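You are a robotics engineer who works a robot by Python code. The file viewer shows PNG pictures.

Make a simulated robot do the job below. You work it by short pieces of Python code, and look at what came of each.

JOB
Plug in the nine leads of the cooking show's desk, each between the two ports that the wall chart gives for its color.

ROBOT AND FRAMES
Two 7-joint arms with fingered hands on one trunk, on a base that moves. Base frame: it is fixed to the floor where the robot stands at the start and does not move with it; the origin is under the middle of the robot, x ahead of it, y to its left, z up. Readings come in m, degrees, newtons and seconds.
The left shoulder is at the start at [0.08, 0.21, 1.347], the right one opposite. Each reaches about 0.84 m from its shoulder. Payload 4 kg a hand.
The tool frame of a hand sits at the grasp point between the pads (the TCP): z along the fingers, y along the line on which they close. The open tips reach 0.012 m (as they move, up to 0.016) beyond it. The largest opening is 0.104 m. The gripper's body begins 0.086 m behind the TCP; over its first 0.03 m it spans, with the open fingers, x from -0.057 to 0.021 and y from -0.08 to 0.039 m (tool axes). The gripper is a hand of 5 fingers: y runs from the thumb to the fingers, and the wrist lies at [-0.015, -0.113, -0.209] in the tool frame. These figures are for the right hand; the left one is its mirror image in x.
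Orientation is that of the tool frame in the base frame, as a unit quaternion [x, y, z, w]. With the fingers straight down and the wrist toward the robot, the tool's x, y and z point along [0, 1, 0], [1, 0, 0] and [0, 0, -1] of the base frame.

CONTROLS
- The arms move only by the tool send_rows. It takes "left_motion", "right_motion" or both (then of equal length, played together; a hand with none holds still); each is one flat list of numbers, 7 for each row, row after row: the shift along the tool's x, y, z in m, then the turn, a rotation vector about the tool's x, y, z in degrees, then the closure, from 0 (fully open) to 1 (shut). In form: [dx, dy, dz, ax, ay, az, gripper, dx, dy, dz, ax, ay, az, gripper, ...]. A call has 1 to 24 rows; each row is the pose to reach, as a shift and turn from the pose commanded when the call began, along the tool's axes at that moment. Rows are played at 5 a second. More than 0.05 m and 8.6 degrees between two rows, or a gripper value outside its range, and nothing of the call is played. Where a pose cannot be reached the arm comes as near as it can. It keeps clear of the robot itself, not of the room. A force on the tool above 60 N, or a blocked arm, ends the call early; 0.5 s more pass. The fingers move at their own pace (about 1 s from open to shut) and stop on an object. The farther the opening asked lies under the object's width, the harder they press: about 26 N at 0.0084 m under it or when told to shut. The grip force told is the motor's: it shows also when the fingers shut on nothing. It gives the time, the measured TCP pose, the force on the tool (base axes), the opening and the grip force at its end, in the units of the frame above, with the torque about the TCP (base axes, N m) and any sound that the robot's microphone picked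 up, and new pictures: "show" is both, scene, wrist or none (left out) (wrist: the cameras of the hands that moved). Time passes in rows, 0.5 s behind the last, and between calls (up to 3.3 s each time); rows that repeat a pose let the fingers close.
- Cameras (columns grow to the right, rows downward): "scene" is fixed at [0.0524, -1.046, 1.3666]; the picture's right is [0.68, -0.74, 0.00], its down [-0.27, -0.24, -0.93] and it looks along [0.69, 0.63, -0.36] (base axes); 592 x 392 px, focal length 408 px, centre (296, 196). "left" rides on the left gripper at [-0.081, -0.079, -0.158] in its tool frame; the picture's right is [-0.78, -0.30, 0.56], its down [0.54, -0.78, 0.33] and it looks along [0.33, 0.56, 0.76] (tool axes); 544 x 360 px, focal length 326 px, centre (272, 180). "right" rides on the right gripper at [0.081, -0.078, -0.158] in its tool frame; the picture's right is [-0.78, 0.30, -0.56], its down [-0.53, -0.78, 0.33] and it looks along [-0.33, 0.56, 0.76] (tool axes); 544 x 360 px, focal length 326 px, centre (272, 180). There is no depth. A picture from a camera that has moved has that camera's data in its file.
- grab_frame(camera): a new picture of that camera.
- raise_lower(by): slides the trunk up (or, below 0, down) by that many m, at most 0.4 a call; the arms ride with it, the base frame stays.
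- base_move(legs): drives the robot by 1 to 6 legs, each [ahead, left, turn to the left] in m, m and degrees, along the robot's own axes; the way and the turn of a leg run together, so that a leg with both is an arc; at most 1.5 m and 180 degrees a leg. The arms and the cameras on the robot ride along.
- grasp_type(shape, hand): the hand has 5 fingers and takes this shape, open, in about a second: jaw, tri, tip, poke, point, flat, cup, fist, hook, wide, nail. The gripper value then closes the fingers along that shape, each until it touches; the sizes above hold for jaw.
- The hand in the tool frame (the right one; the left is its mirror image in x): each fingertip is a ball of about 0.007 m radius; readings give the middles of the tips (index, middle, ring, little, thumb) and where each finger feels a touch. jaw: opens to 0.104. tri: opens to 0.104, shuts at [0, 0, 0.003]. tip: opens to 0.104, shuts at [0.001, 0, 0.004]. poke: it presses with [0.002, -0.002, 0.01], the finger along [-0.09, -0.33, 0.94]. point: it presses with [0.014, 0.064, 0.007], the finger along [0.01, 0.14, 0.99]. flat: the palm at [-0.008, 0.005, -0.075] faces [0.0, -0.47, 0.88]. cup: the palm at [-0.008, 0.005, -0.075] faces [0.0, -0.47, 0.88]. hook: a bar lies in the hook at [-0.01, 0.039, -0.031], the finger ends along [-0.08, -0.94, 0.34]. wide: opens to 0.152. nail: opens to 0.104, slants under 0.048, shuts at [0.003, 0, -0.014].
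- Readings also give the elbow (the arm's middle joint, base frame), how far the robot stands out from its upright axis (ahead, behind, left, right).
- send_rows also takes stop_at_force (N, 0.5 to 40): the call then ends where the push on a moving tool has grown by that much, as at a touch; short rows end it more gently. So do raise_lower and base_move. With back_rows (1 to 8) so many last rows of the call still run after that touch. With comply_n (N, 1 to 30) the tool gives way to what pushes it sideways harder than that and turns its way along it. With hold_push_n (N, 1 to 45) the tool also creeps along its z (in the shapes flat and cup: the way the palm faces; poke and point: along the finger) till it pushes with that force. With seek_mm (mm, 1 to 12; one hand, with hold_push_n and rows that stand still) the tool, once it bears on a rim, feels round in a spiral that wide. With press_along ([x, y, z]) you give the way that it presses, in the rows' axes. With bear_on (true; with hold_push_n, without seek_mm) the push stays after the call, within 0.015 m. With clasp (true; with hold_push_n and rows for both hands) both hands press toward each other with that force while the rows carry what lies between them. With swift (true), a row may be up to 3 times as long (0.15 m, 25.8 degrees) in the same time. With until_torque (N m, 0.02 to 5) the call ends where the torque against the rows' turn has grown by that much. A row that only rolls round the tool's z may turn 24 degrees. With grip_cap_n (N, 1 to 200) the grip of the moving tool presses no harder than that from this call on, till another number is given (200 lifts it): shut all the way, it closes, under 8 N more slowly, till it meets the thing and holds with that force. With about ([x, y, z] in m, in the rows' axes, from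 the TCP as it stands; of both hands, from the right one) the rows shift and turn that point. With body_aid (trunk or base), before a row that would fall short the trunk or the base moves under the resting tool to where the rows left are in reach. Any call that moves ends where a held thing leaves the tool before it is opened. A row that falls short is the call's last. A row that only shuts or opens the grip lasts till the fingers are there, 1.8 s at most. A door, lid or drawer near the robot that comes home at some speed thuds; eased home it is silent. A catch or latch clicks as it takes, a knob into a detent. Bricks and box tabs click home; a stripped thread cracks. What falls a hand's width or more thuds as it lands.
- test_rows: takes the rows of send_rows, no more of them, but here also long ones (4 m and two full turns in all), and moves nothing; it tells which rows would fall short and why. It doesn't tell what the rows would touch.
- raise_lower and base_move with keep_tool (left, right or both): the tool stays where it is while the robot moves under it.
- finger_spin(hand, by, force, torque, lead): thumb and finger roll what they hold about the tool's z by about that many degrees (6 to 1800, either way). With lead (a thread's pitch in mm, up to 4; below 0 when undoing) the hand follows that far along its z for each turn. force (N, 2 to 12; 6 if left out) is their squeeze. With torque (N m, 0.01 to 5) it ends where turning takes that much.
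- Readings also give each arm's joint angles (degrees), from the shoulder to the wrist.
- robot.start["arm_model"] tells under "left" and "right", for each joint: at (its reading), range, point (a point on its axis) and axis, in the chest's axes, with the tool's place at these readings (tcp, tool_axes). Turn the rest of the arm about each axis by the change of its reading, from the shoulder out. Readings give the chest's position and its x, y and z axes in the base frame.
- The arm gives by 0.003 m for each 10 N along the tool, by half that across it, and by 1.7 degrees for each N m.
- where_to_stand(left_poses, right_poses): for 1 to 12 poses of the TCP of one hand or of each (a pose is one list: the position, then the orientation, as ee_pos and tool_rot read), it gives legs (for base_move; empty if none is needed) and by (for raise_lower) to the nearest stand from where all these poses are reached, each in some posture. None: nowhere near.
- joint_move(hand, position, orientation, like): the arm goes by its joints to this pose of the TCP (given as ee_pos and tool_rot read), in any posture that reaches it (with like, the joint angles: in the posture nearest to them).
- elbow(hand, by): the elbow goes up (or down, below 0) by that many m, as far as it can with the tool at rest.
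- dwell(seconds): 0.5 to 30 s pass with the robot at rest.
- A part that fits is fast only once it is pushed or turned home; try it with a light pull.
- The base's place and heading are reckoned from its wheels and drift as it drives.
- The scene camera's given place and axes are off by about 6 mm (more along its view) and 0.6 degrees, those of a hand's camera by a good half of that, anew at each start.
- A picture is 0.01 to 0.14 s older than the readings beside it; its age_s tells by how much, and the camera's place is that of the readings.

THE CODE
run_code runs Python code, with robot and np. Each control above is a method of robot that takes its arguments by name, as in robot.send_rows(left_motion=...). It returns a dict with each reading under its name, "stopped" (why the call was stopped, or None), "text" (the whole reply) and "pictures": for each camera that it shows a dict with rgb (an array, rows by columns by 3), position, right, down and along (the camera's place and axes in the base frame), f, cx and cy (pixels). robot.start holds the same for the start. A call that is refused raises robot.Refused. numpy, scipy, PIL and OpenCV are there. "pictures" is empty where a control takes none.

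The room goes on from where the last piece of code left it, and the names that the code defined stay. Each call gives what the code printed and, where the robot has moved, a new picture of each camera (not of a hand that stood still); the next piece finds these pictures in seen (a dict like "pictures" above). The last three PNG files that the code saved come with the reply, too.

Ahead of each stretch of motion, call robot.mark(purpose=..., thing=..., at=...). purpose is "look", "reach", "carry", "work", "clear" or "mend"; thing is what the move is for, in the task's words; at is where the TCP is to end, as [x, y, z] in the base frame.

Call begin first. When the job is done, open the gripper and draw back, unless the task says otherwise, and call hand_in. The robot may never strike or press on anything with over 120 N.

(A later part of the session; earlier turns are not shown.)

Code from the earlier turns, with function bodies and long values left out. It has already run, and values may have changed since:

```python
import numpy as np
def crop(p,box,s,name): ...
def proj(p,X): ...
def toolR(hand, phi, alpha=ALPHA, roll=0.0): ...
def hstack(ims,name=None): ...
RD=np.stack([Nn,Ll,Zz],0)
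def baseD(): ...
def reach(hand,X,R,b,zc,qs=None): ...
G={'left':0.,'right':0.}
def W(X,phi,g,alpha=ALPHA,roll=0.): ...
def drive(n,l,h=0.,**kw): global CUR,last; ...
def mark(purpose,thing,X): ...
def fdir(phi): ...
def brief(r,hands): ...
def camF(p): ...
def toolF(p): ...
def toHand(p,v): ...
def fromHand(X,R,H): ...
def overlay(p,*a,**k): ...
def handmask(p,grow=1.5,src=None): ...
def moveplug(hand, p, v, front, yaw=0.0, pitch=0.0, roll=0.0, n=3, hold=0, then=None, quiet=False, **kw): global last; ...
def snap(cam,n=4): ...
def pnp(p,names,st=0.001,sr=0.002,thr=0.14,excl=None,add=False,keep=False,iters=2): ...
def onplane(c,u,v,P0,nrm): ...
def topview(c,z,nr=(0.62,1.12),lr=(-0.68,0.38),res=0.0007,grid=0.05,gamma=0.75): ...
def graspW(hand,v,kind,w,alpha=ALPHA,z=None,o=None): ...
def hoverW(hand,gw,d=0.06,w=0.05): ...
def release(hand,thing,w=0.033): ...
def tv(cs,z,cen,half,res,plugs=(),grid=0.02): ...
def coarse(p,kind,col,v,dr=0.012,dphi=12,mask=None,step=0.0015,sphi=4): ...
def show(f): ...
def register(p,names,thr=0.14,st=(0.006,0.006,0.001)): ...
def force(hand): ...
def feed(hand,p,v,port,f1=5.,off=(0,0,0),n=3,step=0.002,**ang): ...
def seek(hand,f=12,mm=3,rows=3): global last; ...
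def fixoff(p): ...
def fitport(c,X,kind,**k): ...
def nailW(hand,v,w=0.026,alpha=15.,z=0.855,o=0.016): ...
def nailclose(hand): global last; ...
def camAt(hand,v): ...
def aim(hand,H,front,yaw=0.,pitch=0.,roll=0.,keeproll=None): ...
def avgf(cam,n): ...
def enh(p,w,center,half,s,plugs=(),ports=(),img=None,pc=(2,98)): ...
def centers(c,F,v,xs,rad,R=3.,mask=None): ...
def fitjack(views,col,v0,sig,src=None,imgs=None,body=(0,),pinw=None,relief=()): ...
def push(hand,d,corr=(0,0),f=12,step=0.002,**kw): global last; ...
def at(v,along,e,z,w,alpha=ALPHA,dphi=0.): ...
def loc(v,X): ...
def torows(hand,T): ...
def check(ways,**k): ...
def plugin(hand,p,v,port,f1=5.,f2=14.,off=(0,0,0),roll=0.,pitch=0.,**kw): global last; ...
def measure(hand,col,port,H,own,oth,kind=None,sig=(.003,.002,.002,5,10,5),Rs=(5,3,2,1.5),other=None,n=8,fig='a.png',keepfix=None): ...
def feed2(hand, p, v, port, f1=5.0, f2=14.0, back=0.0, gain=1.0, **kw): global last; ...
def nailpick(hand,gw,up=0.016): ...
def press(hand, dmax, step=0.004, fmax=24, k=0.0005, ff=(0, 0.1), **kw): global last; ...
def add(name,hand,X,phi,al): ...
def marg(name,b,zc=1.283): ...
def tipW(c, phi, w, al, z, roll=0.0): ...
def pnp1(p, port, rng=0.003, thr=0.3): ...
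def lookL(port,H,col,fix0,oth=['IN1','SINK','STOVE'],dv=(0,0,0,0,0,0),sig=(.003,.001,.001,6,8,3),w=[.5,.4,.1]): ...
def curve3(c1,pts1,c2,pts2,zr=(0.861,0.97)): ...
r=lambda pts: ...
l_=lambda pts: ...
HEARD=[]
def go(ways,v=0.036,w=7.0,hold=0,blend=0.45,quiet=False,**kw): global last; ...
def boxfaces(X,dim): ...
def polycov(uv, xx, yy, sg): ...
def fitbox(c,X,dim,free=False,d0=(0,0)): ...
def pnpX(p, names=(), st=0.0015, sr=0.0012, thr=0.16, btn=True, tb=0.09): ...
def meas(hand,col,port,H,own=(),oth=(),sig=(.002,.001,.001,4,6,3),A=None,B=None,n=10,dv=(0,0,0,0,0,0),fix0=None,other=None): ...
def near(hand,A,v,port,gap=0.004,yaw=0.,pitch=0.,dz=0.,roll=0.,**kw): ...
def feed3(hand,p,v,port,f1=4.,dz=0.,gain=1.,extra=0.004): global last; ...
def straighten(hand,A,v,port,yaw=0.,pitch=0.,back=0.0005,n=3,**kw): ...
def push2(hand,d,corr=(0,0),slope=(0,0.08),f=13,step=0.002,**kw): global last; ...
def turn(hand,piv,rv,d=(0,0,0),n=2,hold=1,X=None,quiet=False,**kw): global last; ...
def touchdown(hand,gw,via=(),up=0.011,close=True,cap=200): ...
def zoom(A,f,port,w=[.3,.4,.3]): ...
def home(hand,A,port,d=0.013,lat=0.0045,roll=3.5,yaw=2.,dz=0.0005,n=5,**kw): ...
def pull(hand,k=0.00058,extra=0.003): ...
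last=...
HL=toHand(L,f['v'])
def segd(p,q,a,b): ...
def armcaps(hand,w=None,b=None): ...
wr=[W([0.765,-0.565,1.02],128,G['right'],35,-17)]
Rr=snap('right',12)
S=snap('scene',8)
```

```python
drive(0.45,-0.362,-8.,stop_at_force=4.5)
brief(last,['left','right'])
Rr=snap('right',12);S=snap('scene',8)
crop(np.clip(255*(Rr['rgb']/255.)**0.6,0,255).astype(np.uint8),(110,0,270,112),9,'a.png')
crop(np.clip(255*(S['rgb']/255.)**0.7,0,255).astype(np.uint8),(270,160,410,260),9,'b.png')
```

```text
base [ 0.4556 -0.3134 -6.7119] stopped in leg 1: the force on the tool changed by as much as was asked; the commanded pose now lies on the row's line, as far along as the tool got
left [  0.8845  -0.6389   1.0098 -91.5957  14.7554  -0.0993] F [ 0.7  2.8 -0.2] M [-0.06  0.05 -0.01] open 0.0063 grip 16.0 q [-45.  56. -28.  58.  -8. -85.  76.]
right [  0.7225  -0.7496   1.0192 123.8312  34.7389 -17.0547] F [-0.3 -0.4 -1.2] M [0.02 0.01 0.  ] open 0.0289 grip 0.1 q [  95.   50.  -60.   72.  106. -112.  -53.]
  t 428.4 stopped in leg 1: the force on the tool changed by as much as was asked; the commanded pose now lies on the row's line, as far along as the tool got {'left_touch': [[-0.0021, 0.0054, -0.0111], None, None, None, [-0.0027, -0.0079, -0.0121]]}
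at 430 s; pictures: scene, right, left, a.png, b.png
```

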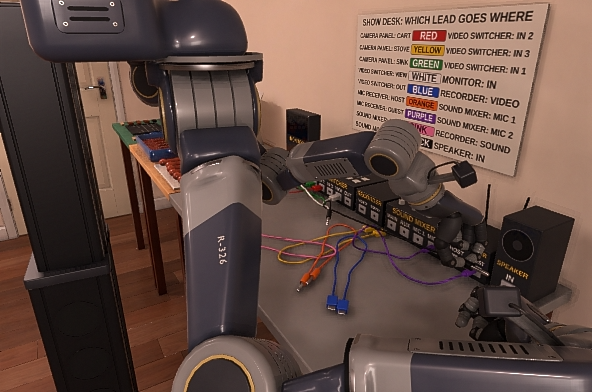

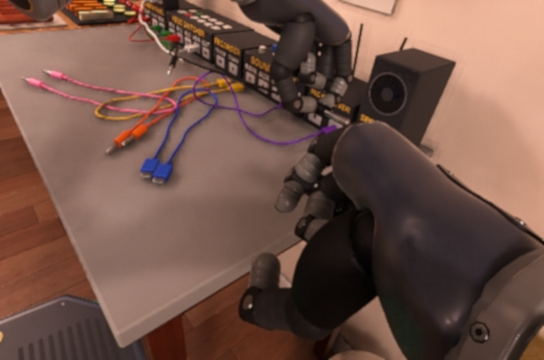

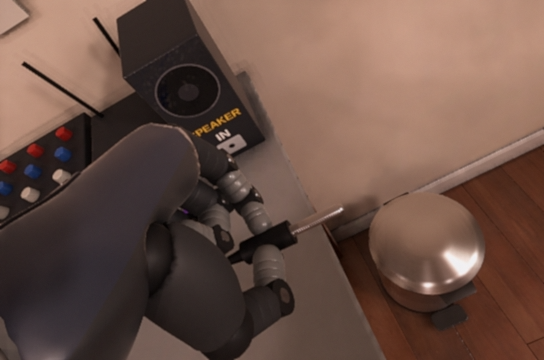

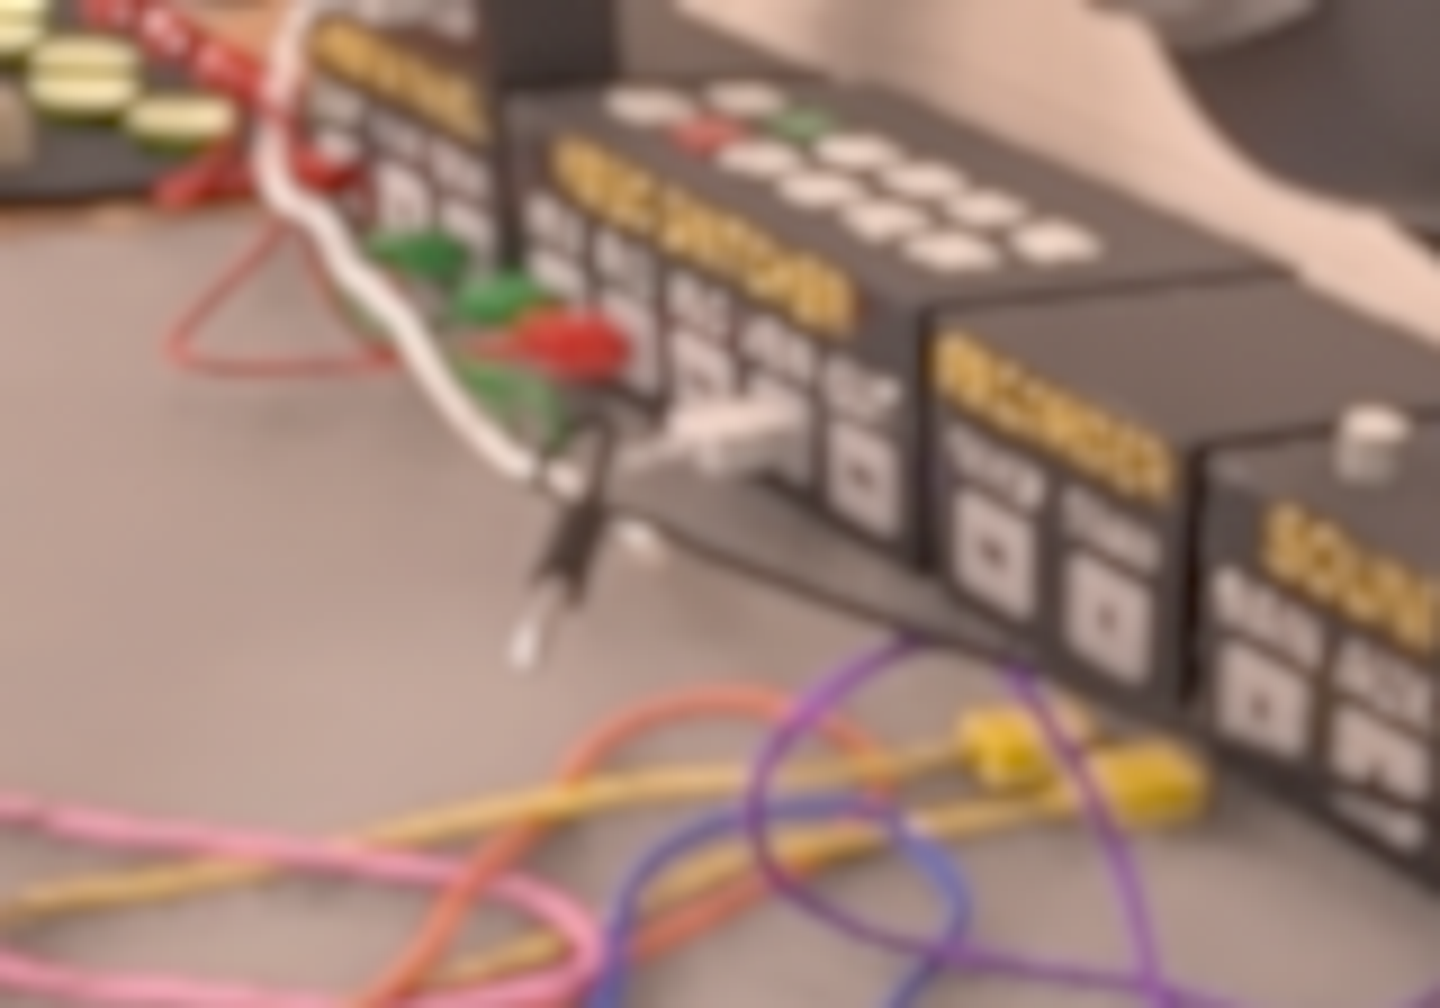

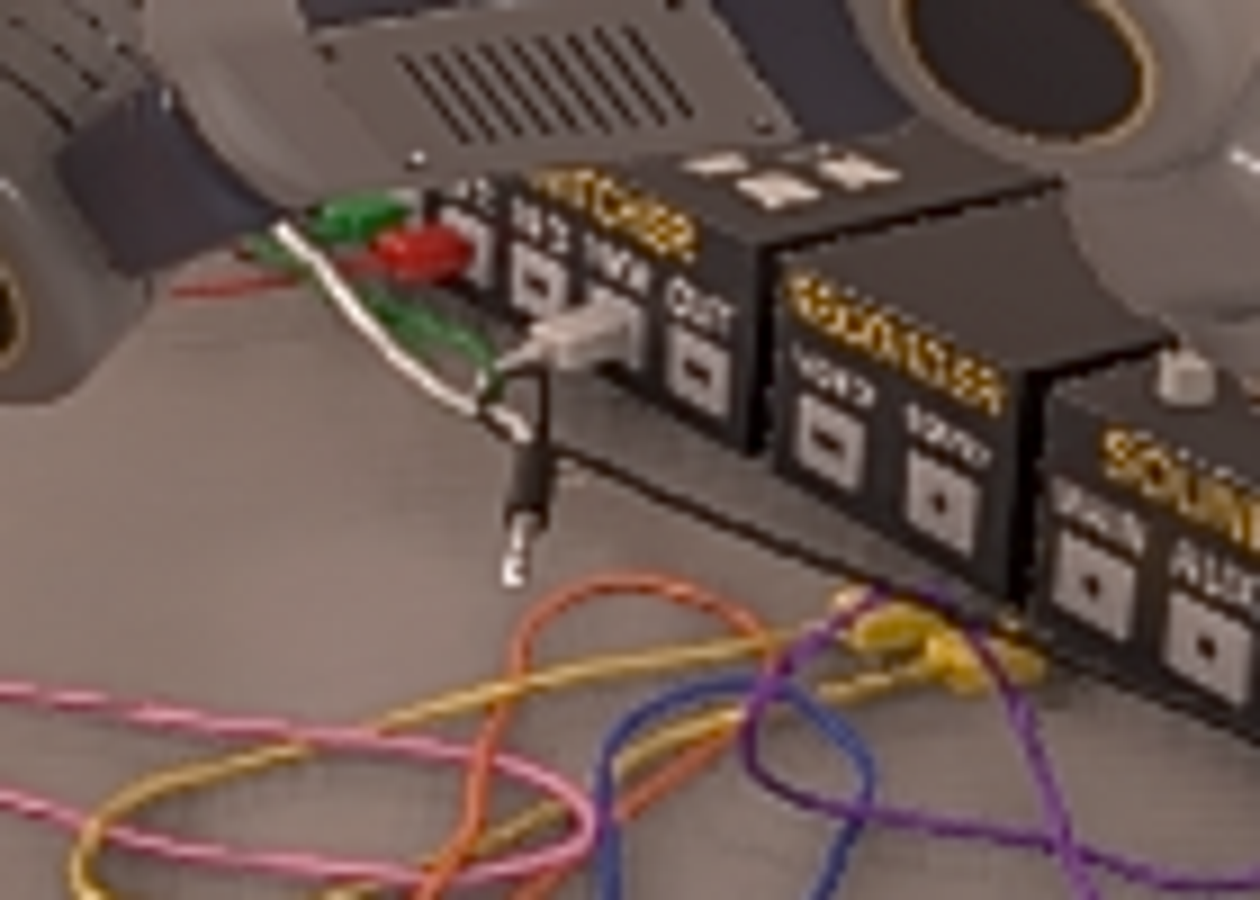

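```python
drive(0.45,-0.362,-14.,stop_at_force=5)
brief(last,['left','right'])
Rr=snap('right',12);S=snap('scene',8)
uv=proj(camF(Rr),np.array([0.96,-0.07,0.9]));x0=int(uv[0]-70);y0=max(int(uv[1]-50),0)
crop(np.clip(255*(Rr['rgb']/255.)**0.6,0,255).astype(np.uint8),(x0,y0,x0+160,y0+112),9,'a.png')
crop(np.clip(255*(S['rgb']/255.)**0.7,0,255).astype(np.uint8),(270,160,410,260),9,'b.png')
```

```text
base [ 0.4557 -0.3244 -8.3119] stopped in leg 1: the force on the tool changed by as much as was asked; the commanded pose now lies on the row's line, as far along as the tool got
left [  0.8741  -0.6613   1.0095 -93.246   14.696    0.0195] F [ 0.1  0.3 -0.1] M [0.   0.03 0.02] open 0.0057 grip 16.2 q [-45.  55. -28.  58.  -8. -85.  76.]
right [  0.7087  -0.7691   1.0177 122.1472  34.8304 -17.1166] F [ 0.5  0.5 -0.2] M [ 0.03 -0.    0.  ] open 0.0289 grip 0.1 q [  95.   50.  -60.   72.  106. -112.  -53.]
  t 435.7 stopped in leg 1: the force on the tool changed by as much as was asked; the commanded pose now lies on the row's line, as far along as the tool got {'left_touch': [[-0.0022, 0.0042, -0.0094], None, None, None, [-0.0029, -0.0081, -0.0139]], 'heard': 'pop'}
at 436 s; pictures: scene, right, left, a.png, b.png
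```

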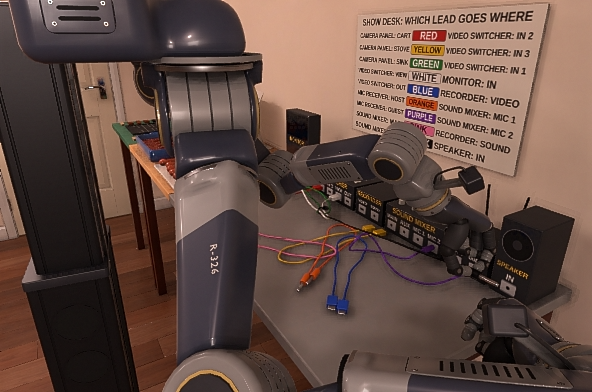

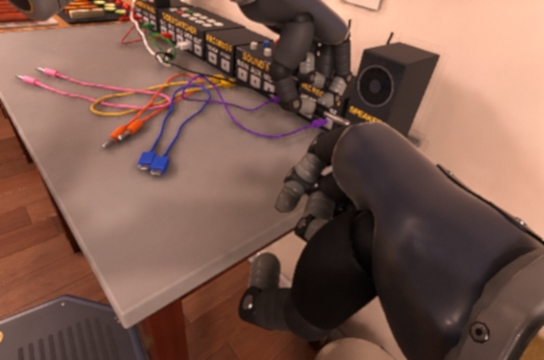

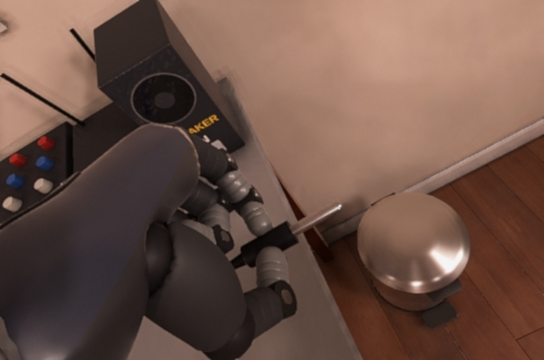

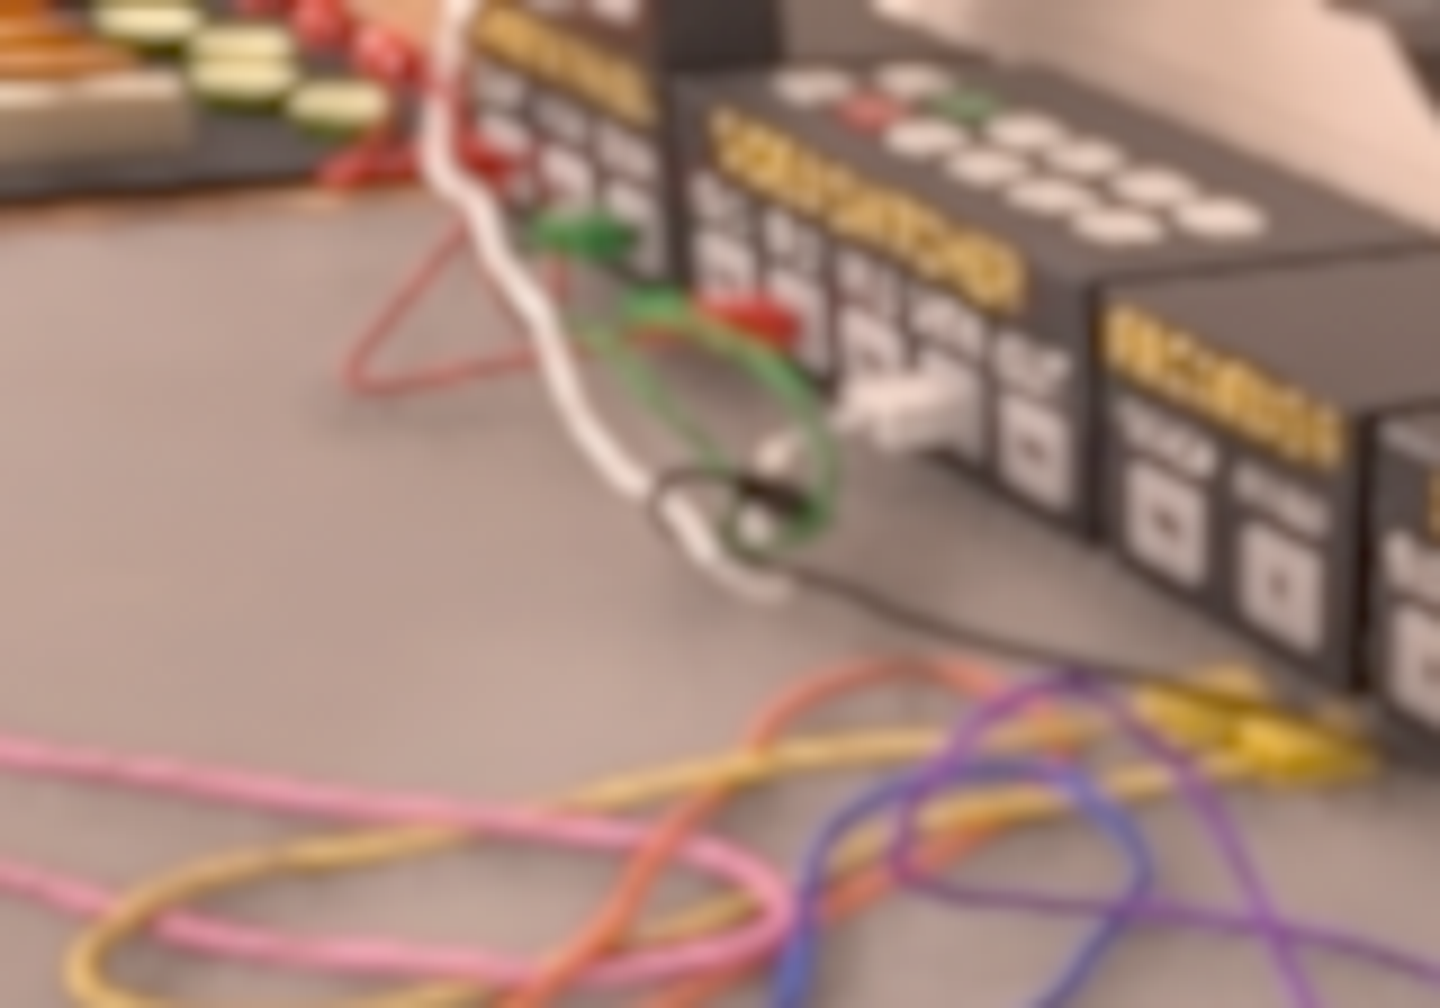

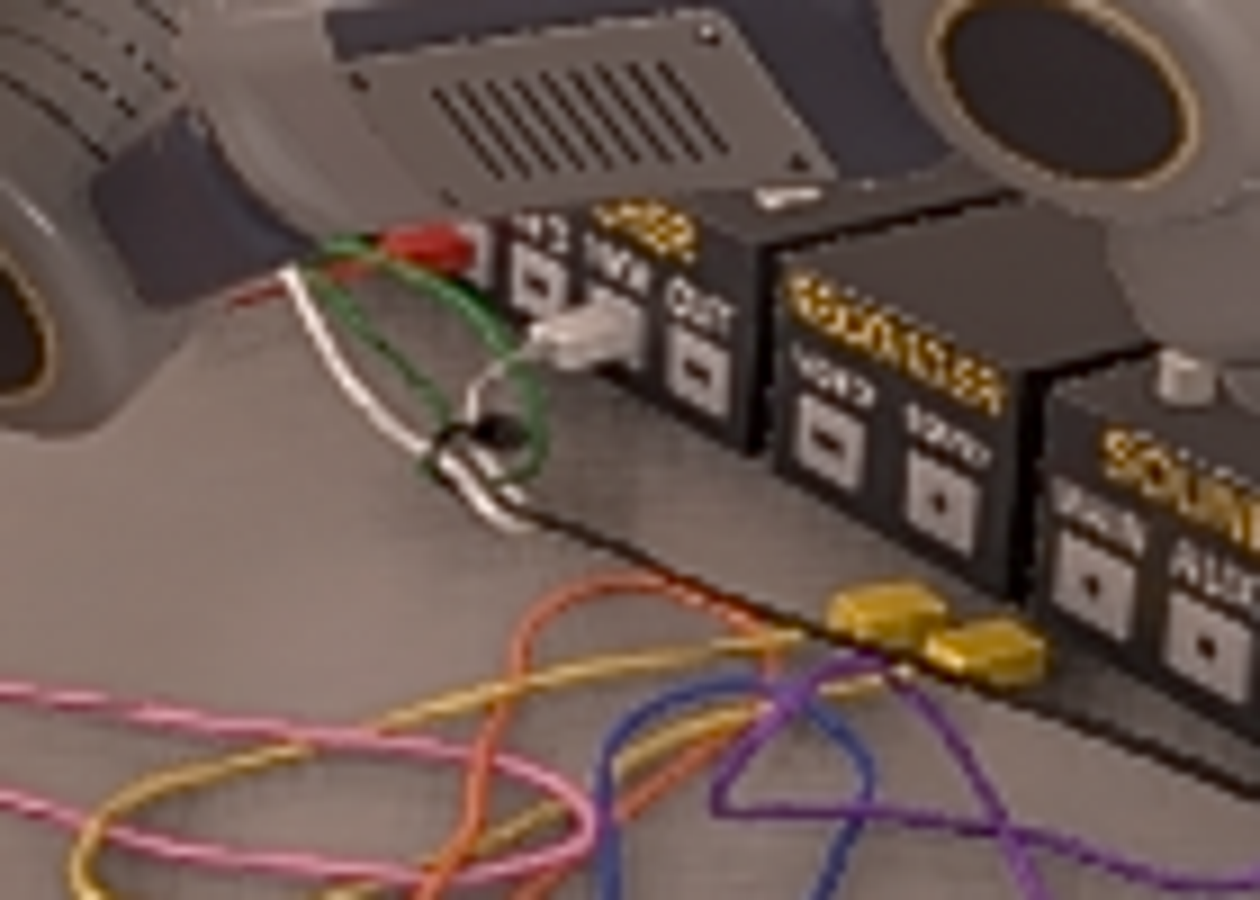

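```python
HEARD.append((last['t'],'pop green IN1'))
drive(0.45,-0.362,-14.,stop_at_force=2.8)
brief(last,['left','right'])
Rr=snap('right',12);S=snap('scene',8)
uv=proj(camF(Rr),np.array([0.96,-0.07,0.9]));x0=int(uv[0]-70);y0=max(int(uv[1]-50),0)
crop(np.clip(255*(Rr['rgb']/255.)**0.6,0,255).astype(np.uint8),(x0,y0,x0+160,y0+112),9,'a.png')
crop(np.clip(255*(S['rgb']/255.)**0.7,0,255).astype(np.uint8),(270,160,410,260),9,'b.png')
```

```text
base [  0.452   -0.36   -13.8119] None
left [  0.8338  -0.7351   1.0084 -99.0318  14.9631  -0.0914] F [0.9 0.7 0.7] M [-0.    0.01  0.02] open 0.0063 grip 7.2 q [-45.  55. -28.  59.  -8. -85.  76.]
right [  0.656   -0.8274   1.0182 116.374   34.7286 -17.0132] F [0.  0.2 1.1] M [ 0.01 -0.04 -0.02] open 0.0289 grip 0.0 q [  95.   50.  -60.   72.  106. -112.  -53.]
  t 438.1  {'left_touch': [[-0.0011, 0.0046, -0.0087], None, None, None, [-0.0019, -0.0085, -0.0115]]}
at 438 s; pictures: scene, right, left, a.png, b.png
```

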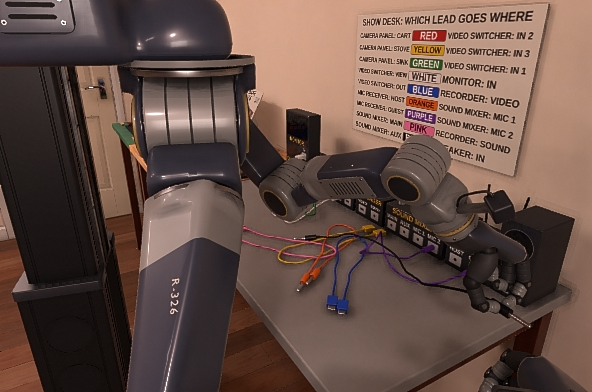

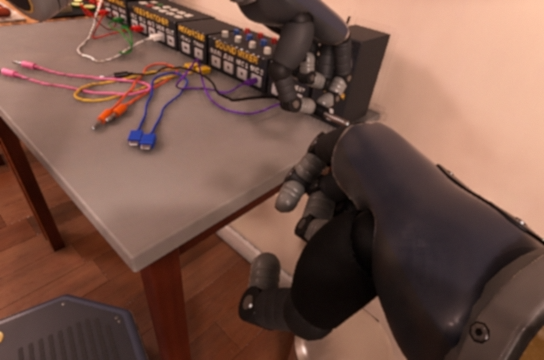

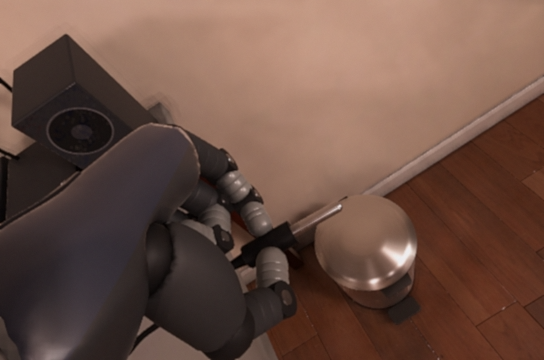

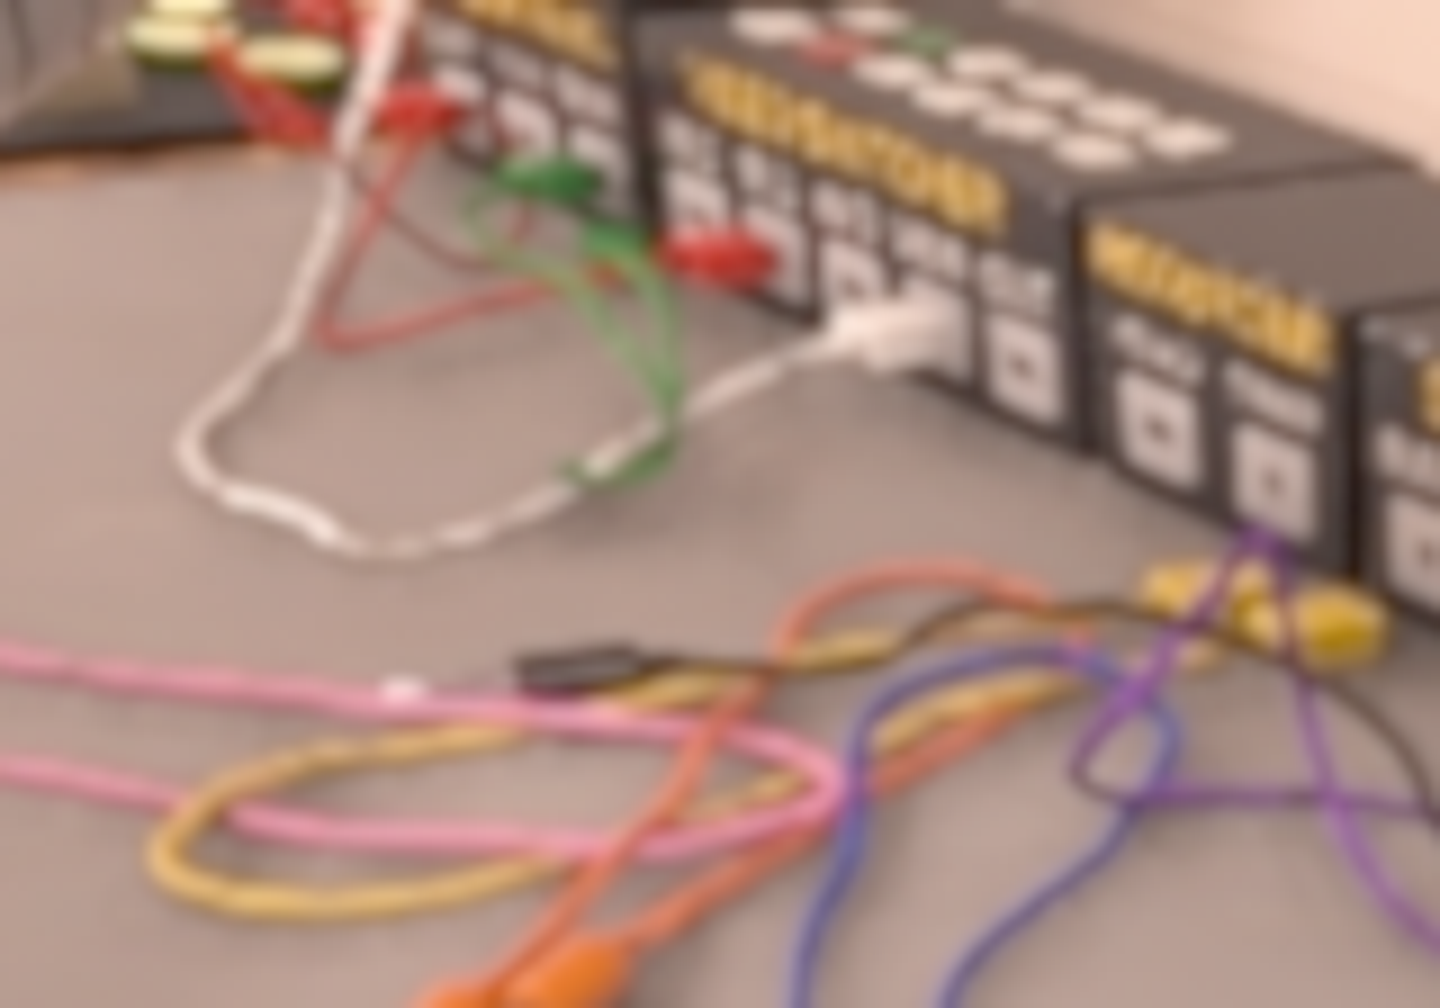

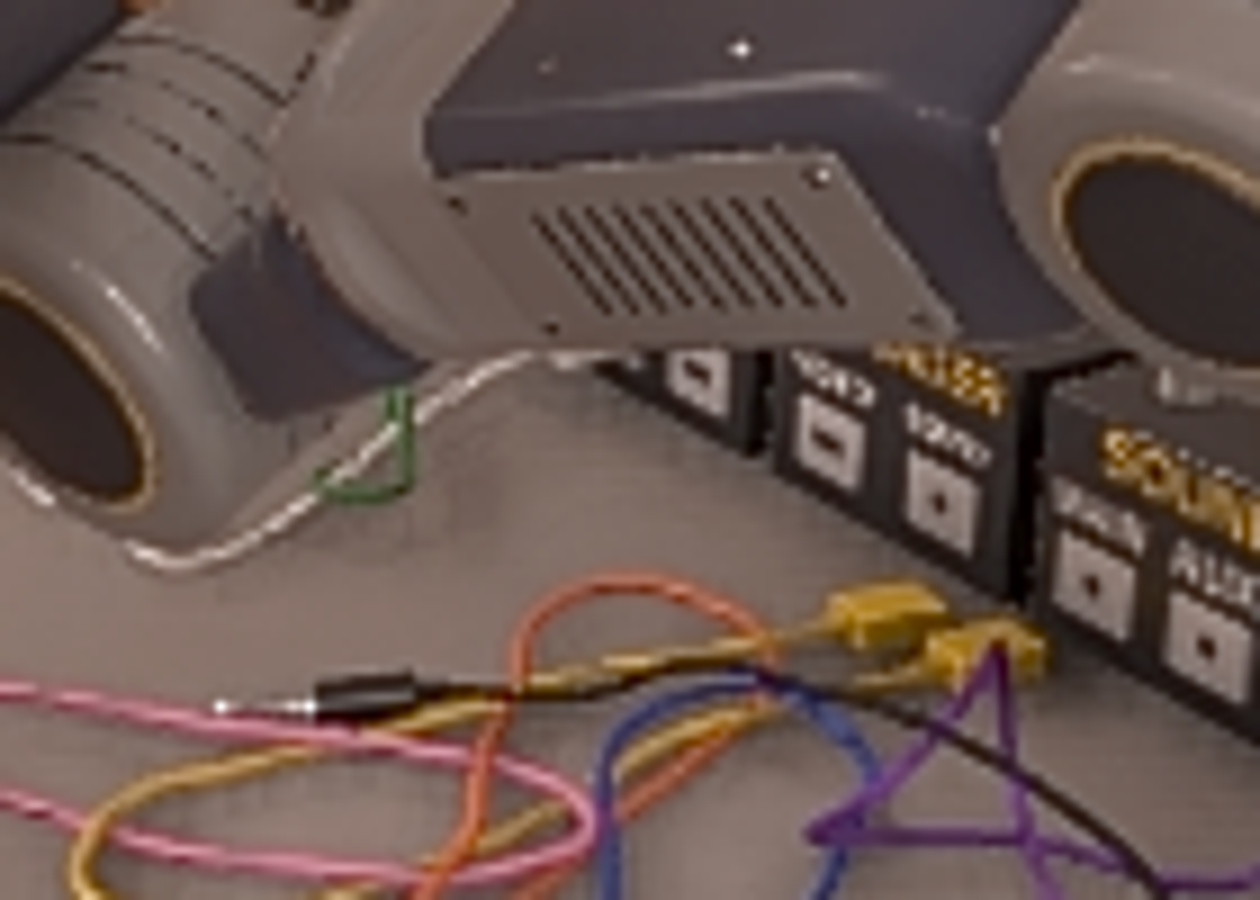

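```python
L=snap('left',10)
v0=fromHand(*toolF(L),HL)
f=fitjack([L,Rr],'black',v0,[.003,.003,.003,8,8,.01]);show(f);H1=toHand(L,f['v']);print(H1[0],HL[0])
hstack([overlay(L,[('j',f['v'])],center=f['v'][:3],half=(90,60),s=5,gamma=0.6),overlay(Rr,[('j',f['v'])],center=f['v'][:3],half=(60,45),s=7,gamma=0.6)],'a.png')
for b in ((0.452,-0.36,-13.8),(0.45,-0.37,-25),(0.43,-0.40,-20),(0.43,-0.40,-30),(0.38,-0.5,-15),(0.36,-0.6,-10)):
    o=[]
    for al,ro in ((15,0),(15,-15),(15,-25),(25,-15),(25,-25),(15,15)):
        q,e,m,el=reach('left',[1.069,-0.609,0.871],toolR('left',0,al,ro),b,1.283);o.append(int(m) if e<5e-4 else -int(e*1000)-1)
    print(b,o)
print(np.round(toolR('left',0,15,-20)@[0.015,-0.113,-0.209],3))
```

```text
[  0.83    -0.754    1.023  -92.9409   0.935   -0.2193] med 0.23 n 16 bias [-0.41] sd [0.8 0.3 1.3] [1.3 2.2 0. ]
[-0.0184  0.0003 -0.0103] [-0.021  -0.0014 -0.0122]
(0.452, -0.36, -13.8) [-419, -295, -235, -228, -251, -549]
(0.45, -0.37, -25) [-317, -221, -15, -176, 14, -463]
(0.43, -0.4, -20) [-331, -263, -24, -205, 2, -473]
(0.43, -0.4, -30) [-227, -47, 24, 13, 29, -396]
(0.38, -0.5, -15) [-351, -113, -22, -36, 11, -415]
(0.36, -0.6, -10) [-285, -62, -30, 3, 21, -335]
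[-0.069 -0.038  0.225]
at 438 s; pictures: a.png
```

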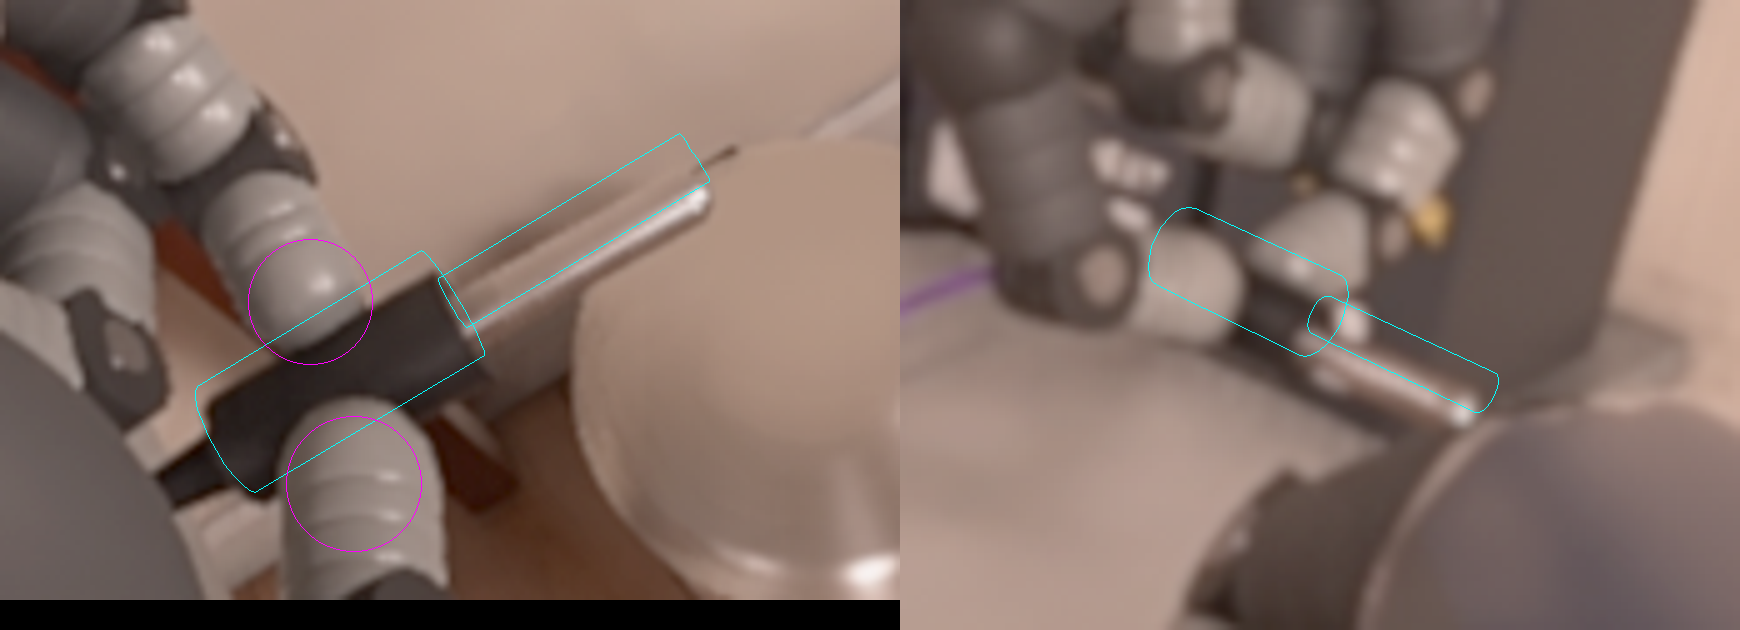

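```python
b=baseD()
Hq=(HL[0]+[0.002,0,0.005],HL[1]);v0=fromHand(*toolF(L),Hq)+[0,0,0,3,0,0]
f=fitjack([L,Rr],'black',v0,[.002,.002,.002,6,6,.01]);show(f);H1=toHand(L,f['v']);print(H1[0],HL[0])
hstack([overlay(L,[('j',f['v'])],center=f['v'][:3],half=(90,60),s=5,gamma=0.6),overlay(Rr,[('j',f['v'])],center=f['v'][:3],half=(60,45),s=7,gamma=0.6)],'a.png')
def mg(hand,X,phi,al=15,ro=0,b=None):
    q,e,m,el=reach(hand,X,toolR(hand,phi,al,ro),baseD() if b is None else b,1.283);return int(m) if e<5e-4 else -int(e*1000)-1
for X in ([0.86,-0.57,0.855],[0.90,-0.58,0.855],[0.93,-0.59,0.855]):
    print(X,[(ph,mg('left',X,ph),mg('right',X,ph)) for ph in (-70,-55,-40,-30,-20,-10)])
tv([camF(S)],0.864,(0.87,-0.38),0.27,0.0005,grid=0.05).save('b.png')
```

```text
[  0.8292  -0.7521   1.0187 -96.569    2.8641  -0.2193] med 0.27 n 53 bias [-0.05] sd [0.5 0.3 1. ] [1.  1.7 0. ]
[-0.0157 -0.0008 -0.0066] [-0.021  -0.0014 -0.0122]
[0.86, -0.57, 0.855] [(-70, 33, 11), (-55, 26, 11), (-40, 22, 9), (-30, 20, 8), (-20, 18, 8), (-10, 16, 10)]
[0.9, -0.58, 0.855] [(-70, 38, 9), (-55, 31, 11), (-40, 27, 13), (-30, 24, 13), (-20, 18, 14), (-10, -48, 16)]
[0.93, -0.59, 0.855] [(-70, 41, 1), (-55, 35, 11), (-40, 30, 15), (-30, 19, 16), (-20, -50, 17), (-10, -198, 19)]
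at 438 s; pictures: a.png, b.png
```

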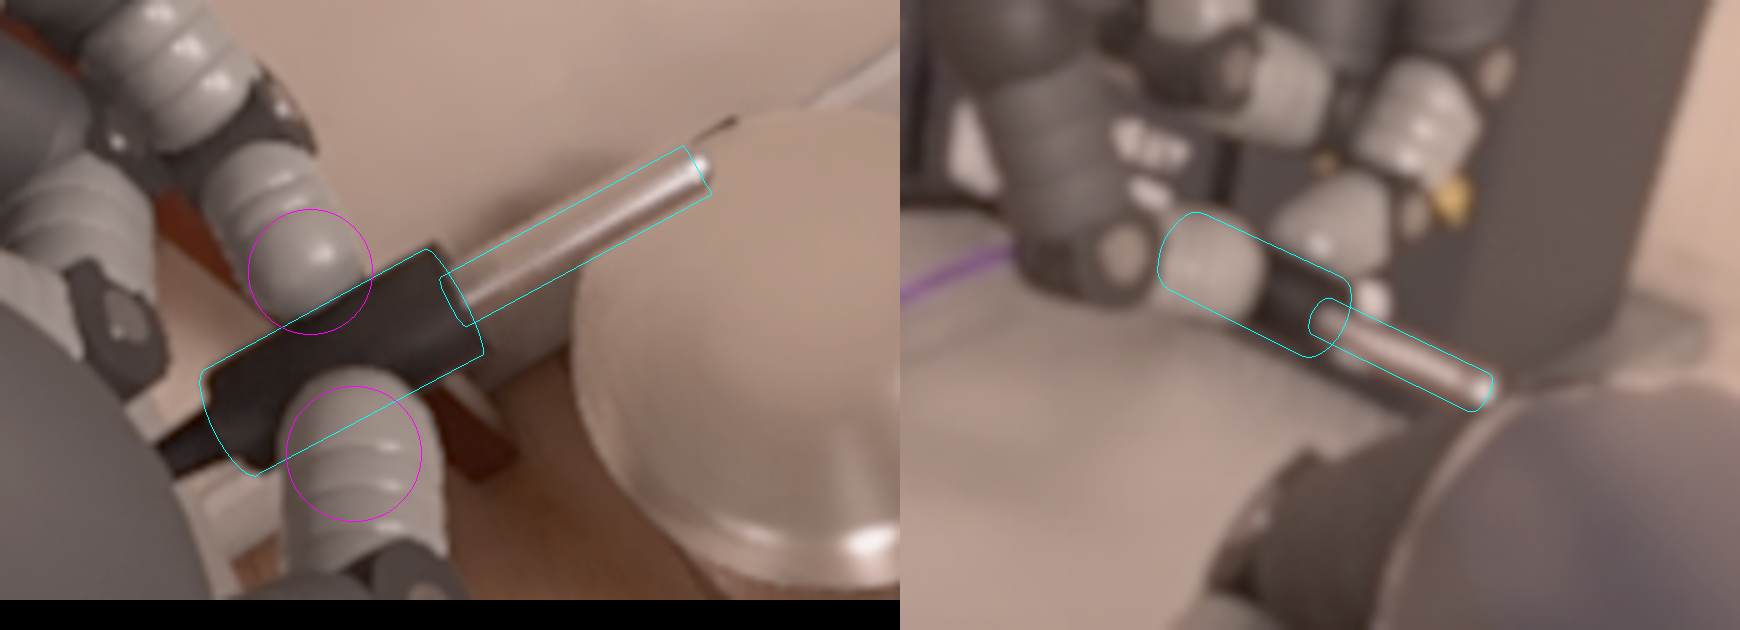

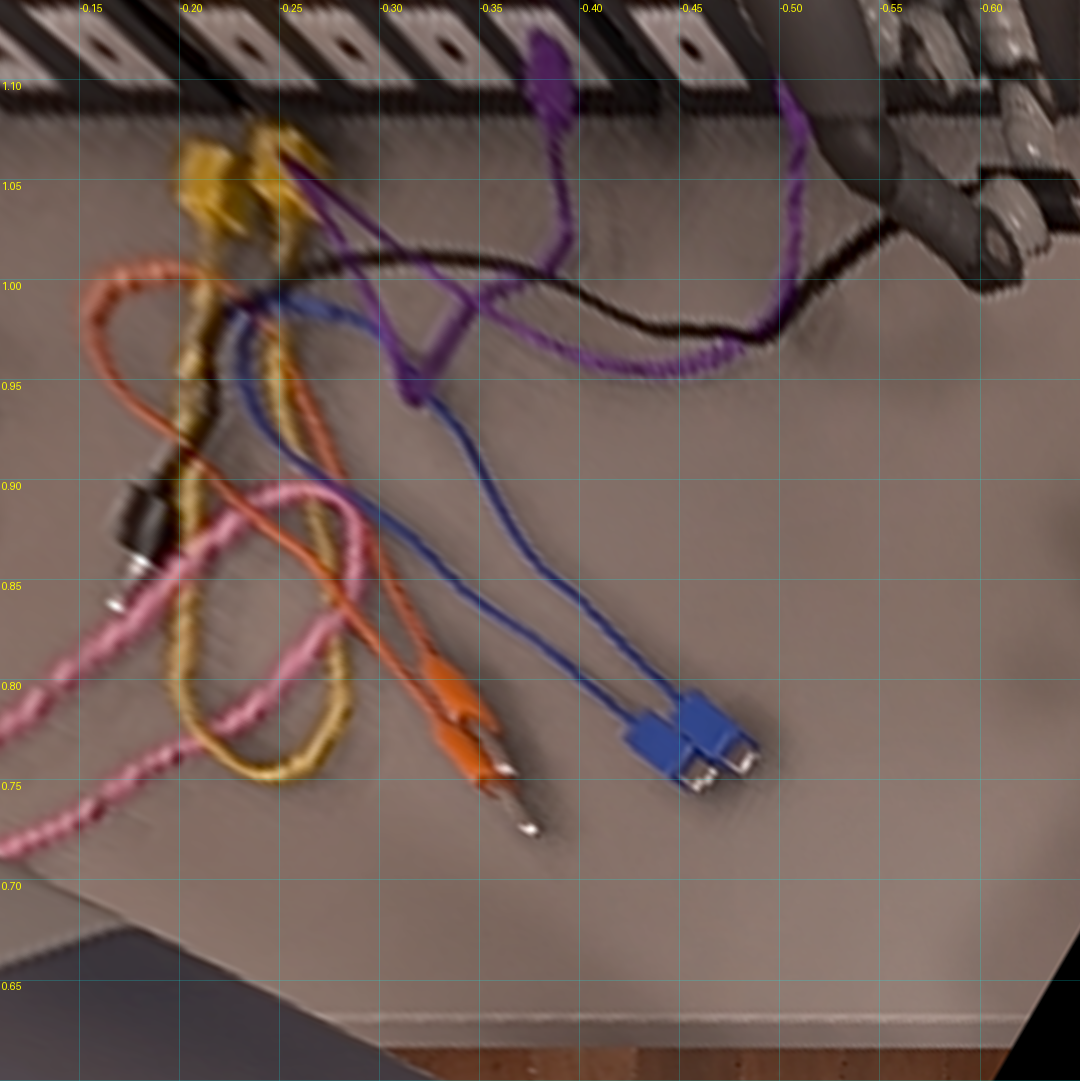

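```python
gp=aim('left',H1,[0.918,-0.595,0.8672],yaw=-35,pitch=0,keeproll=0);print(np.round(gp,3))
wl=[W([0.86,-0.65,0.96],-70,1,15),gp+[0,0,0.03,0,0,0,0],gp+[0,0,0.006,0,0,0,0]]
wr=[W([0.78,-0.87,1.02],72,G['right'],20,0)]
mark('carry','black lead plug, set down for a new grip',gp)
if check({'left':wl,'right':wr}):
    go({'left':wl,'right':wr},v=0.028)
    go({'left':[gp+[0,0,-0.003,0,0,0,0]]},v=0.004,stop_at_force=2)
    L=snap('left',8);S=snap('scene',6)
    overlay(L,[('j',fromHand(*toolF(L),H1))],center=gp[:3],half=(130,90),s=4,gamma=0.6,ports=['SPK','HOST']).save('a.png')
```

```text
[  0.907  -0.586   0.857 -37.501  11.891   0.      1.   ]
12 rows: ['every row is in reach']
left [  0.9058  -0.5874   0.8631 -37.2749  11.7056   0.0954] F [-0.3  0.5 -0.7] M [ 0.01  0.03 -0.05] open 0.0061 grip 6.9 q [-45.  50. -19.  37. -23. -97. 126.]
right [ 0.7827 -0.8706  1.0203 72.0959 20.1476  0.0664] F [0.6 0.4 0.5] M [0.02 0.02 0.03] open 0.0289 grip 0.0 q [ 91.  50. -63.  94.  72. -78.  -2.]
  t 441.4  {'left_touch': [[-0.0005, 0.0041, -0.0092], None, None, None, [-0.0014, -0.0087, -0.009]]}
left [  0.9062  -0.5864   0.8578 -37.2749  11.7056   0.0954] F [ 0.1 -0.3  0.2] M [ 0.04  0.01 -0.01] open 0.0068 grip 8.9 q [-45.  49. -19.  36. -23. -96. 127.]
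  t 443.0 stopped in row 5 (left hand): the force on the tool changed by as much as was asked; the commanded pose now lies on the row's line, as far along as the tool got {'left_touch': [[-0.0018, 0.0049, -0.0087], None, None, None, [-0.0032, -0.0089, -0.0098]]}
at 443 s; pictures: scene, right, left, a.png
```

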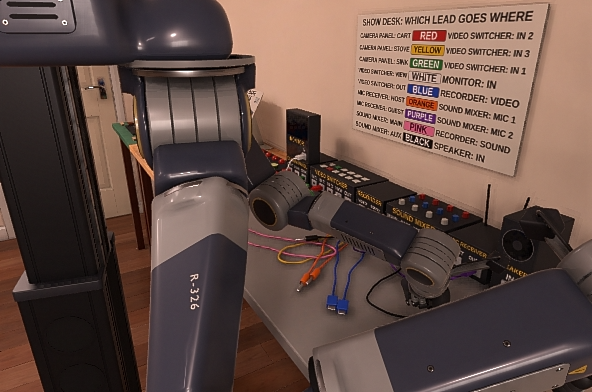

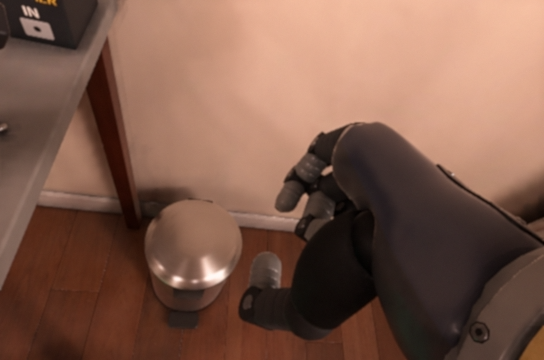

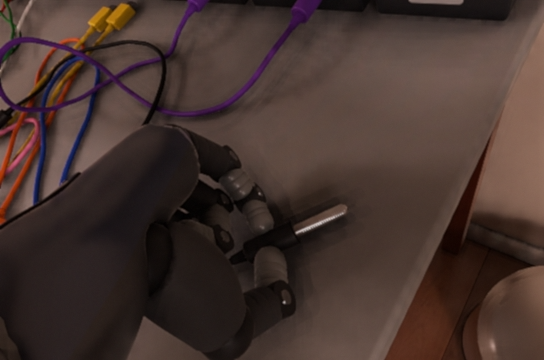

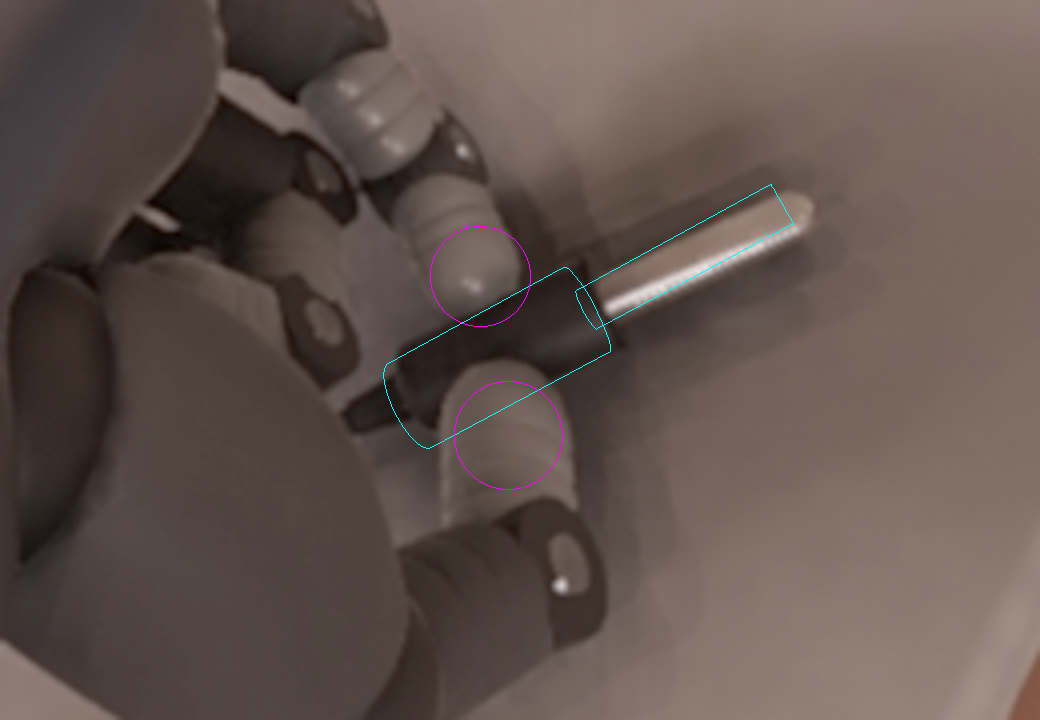

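```python
L=snap('left',16)
crop(np.clip(255*(L['rgb']/255.)**0.5,0,255).astype(np.uint8),(0,0,220,160),7,'a.png')
crop(np.clip(255*(S['rgb']/255.)**0.7,0,255).astype(np.uint8),(290,200,500,340),7,'b.png')
```

```text
at 443 s; pictures: a.png, b.png
```

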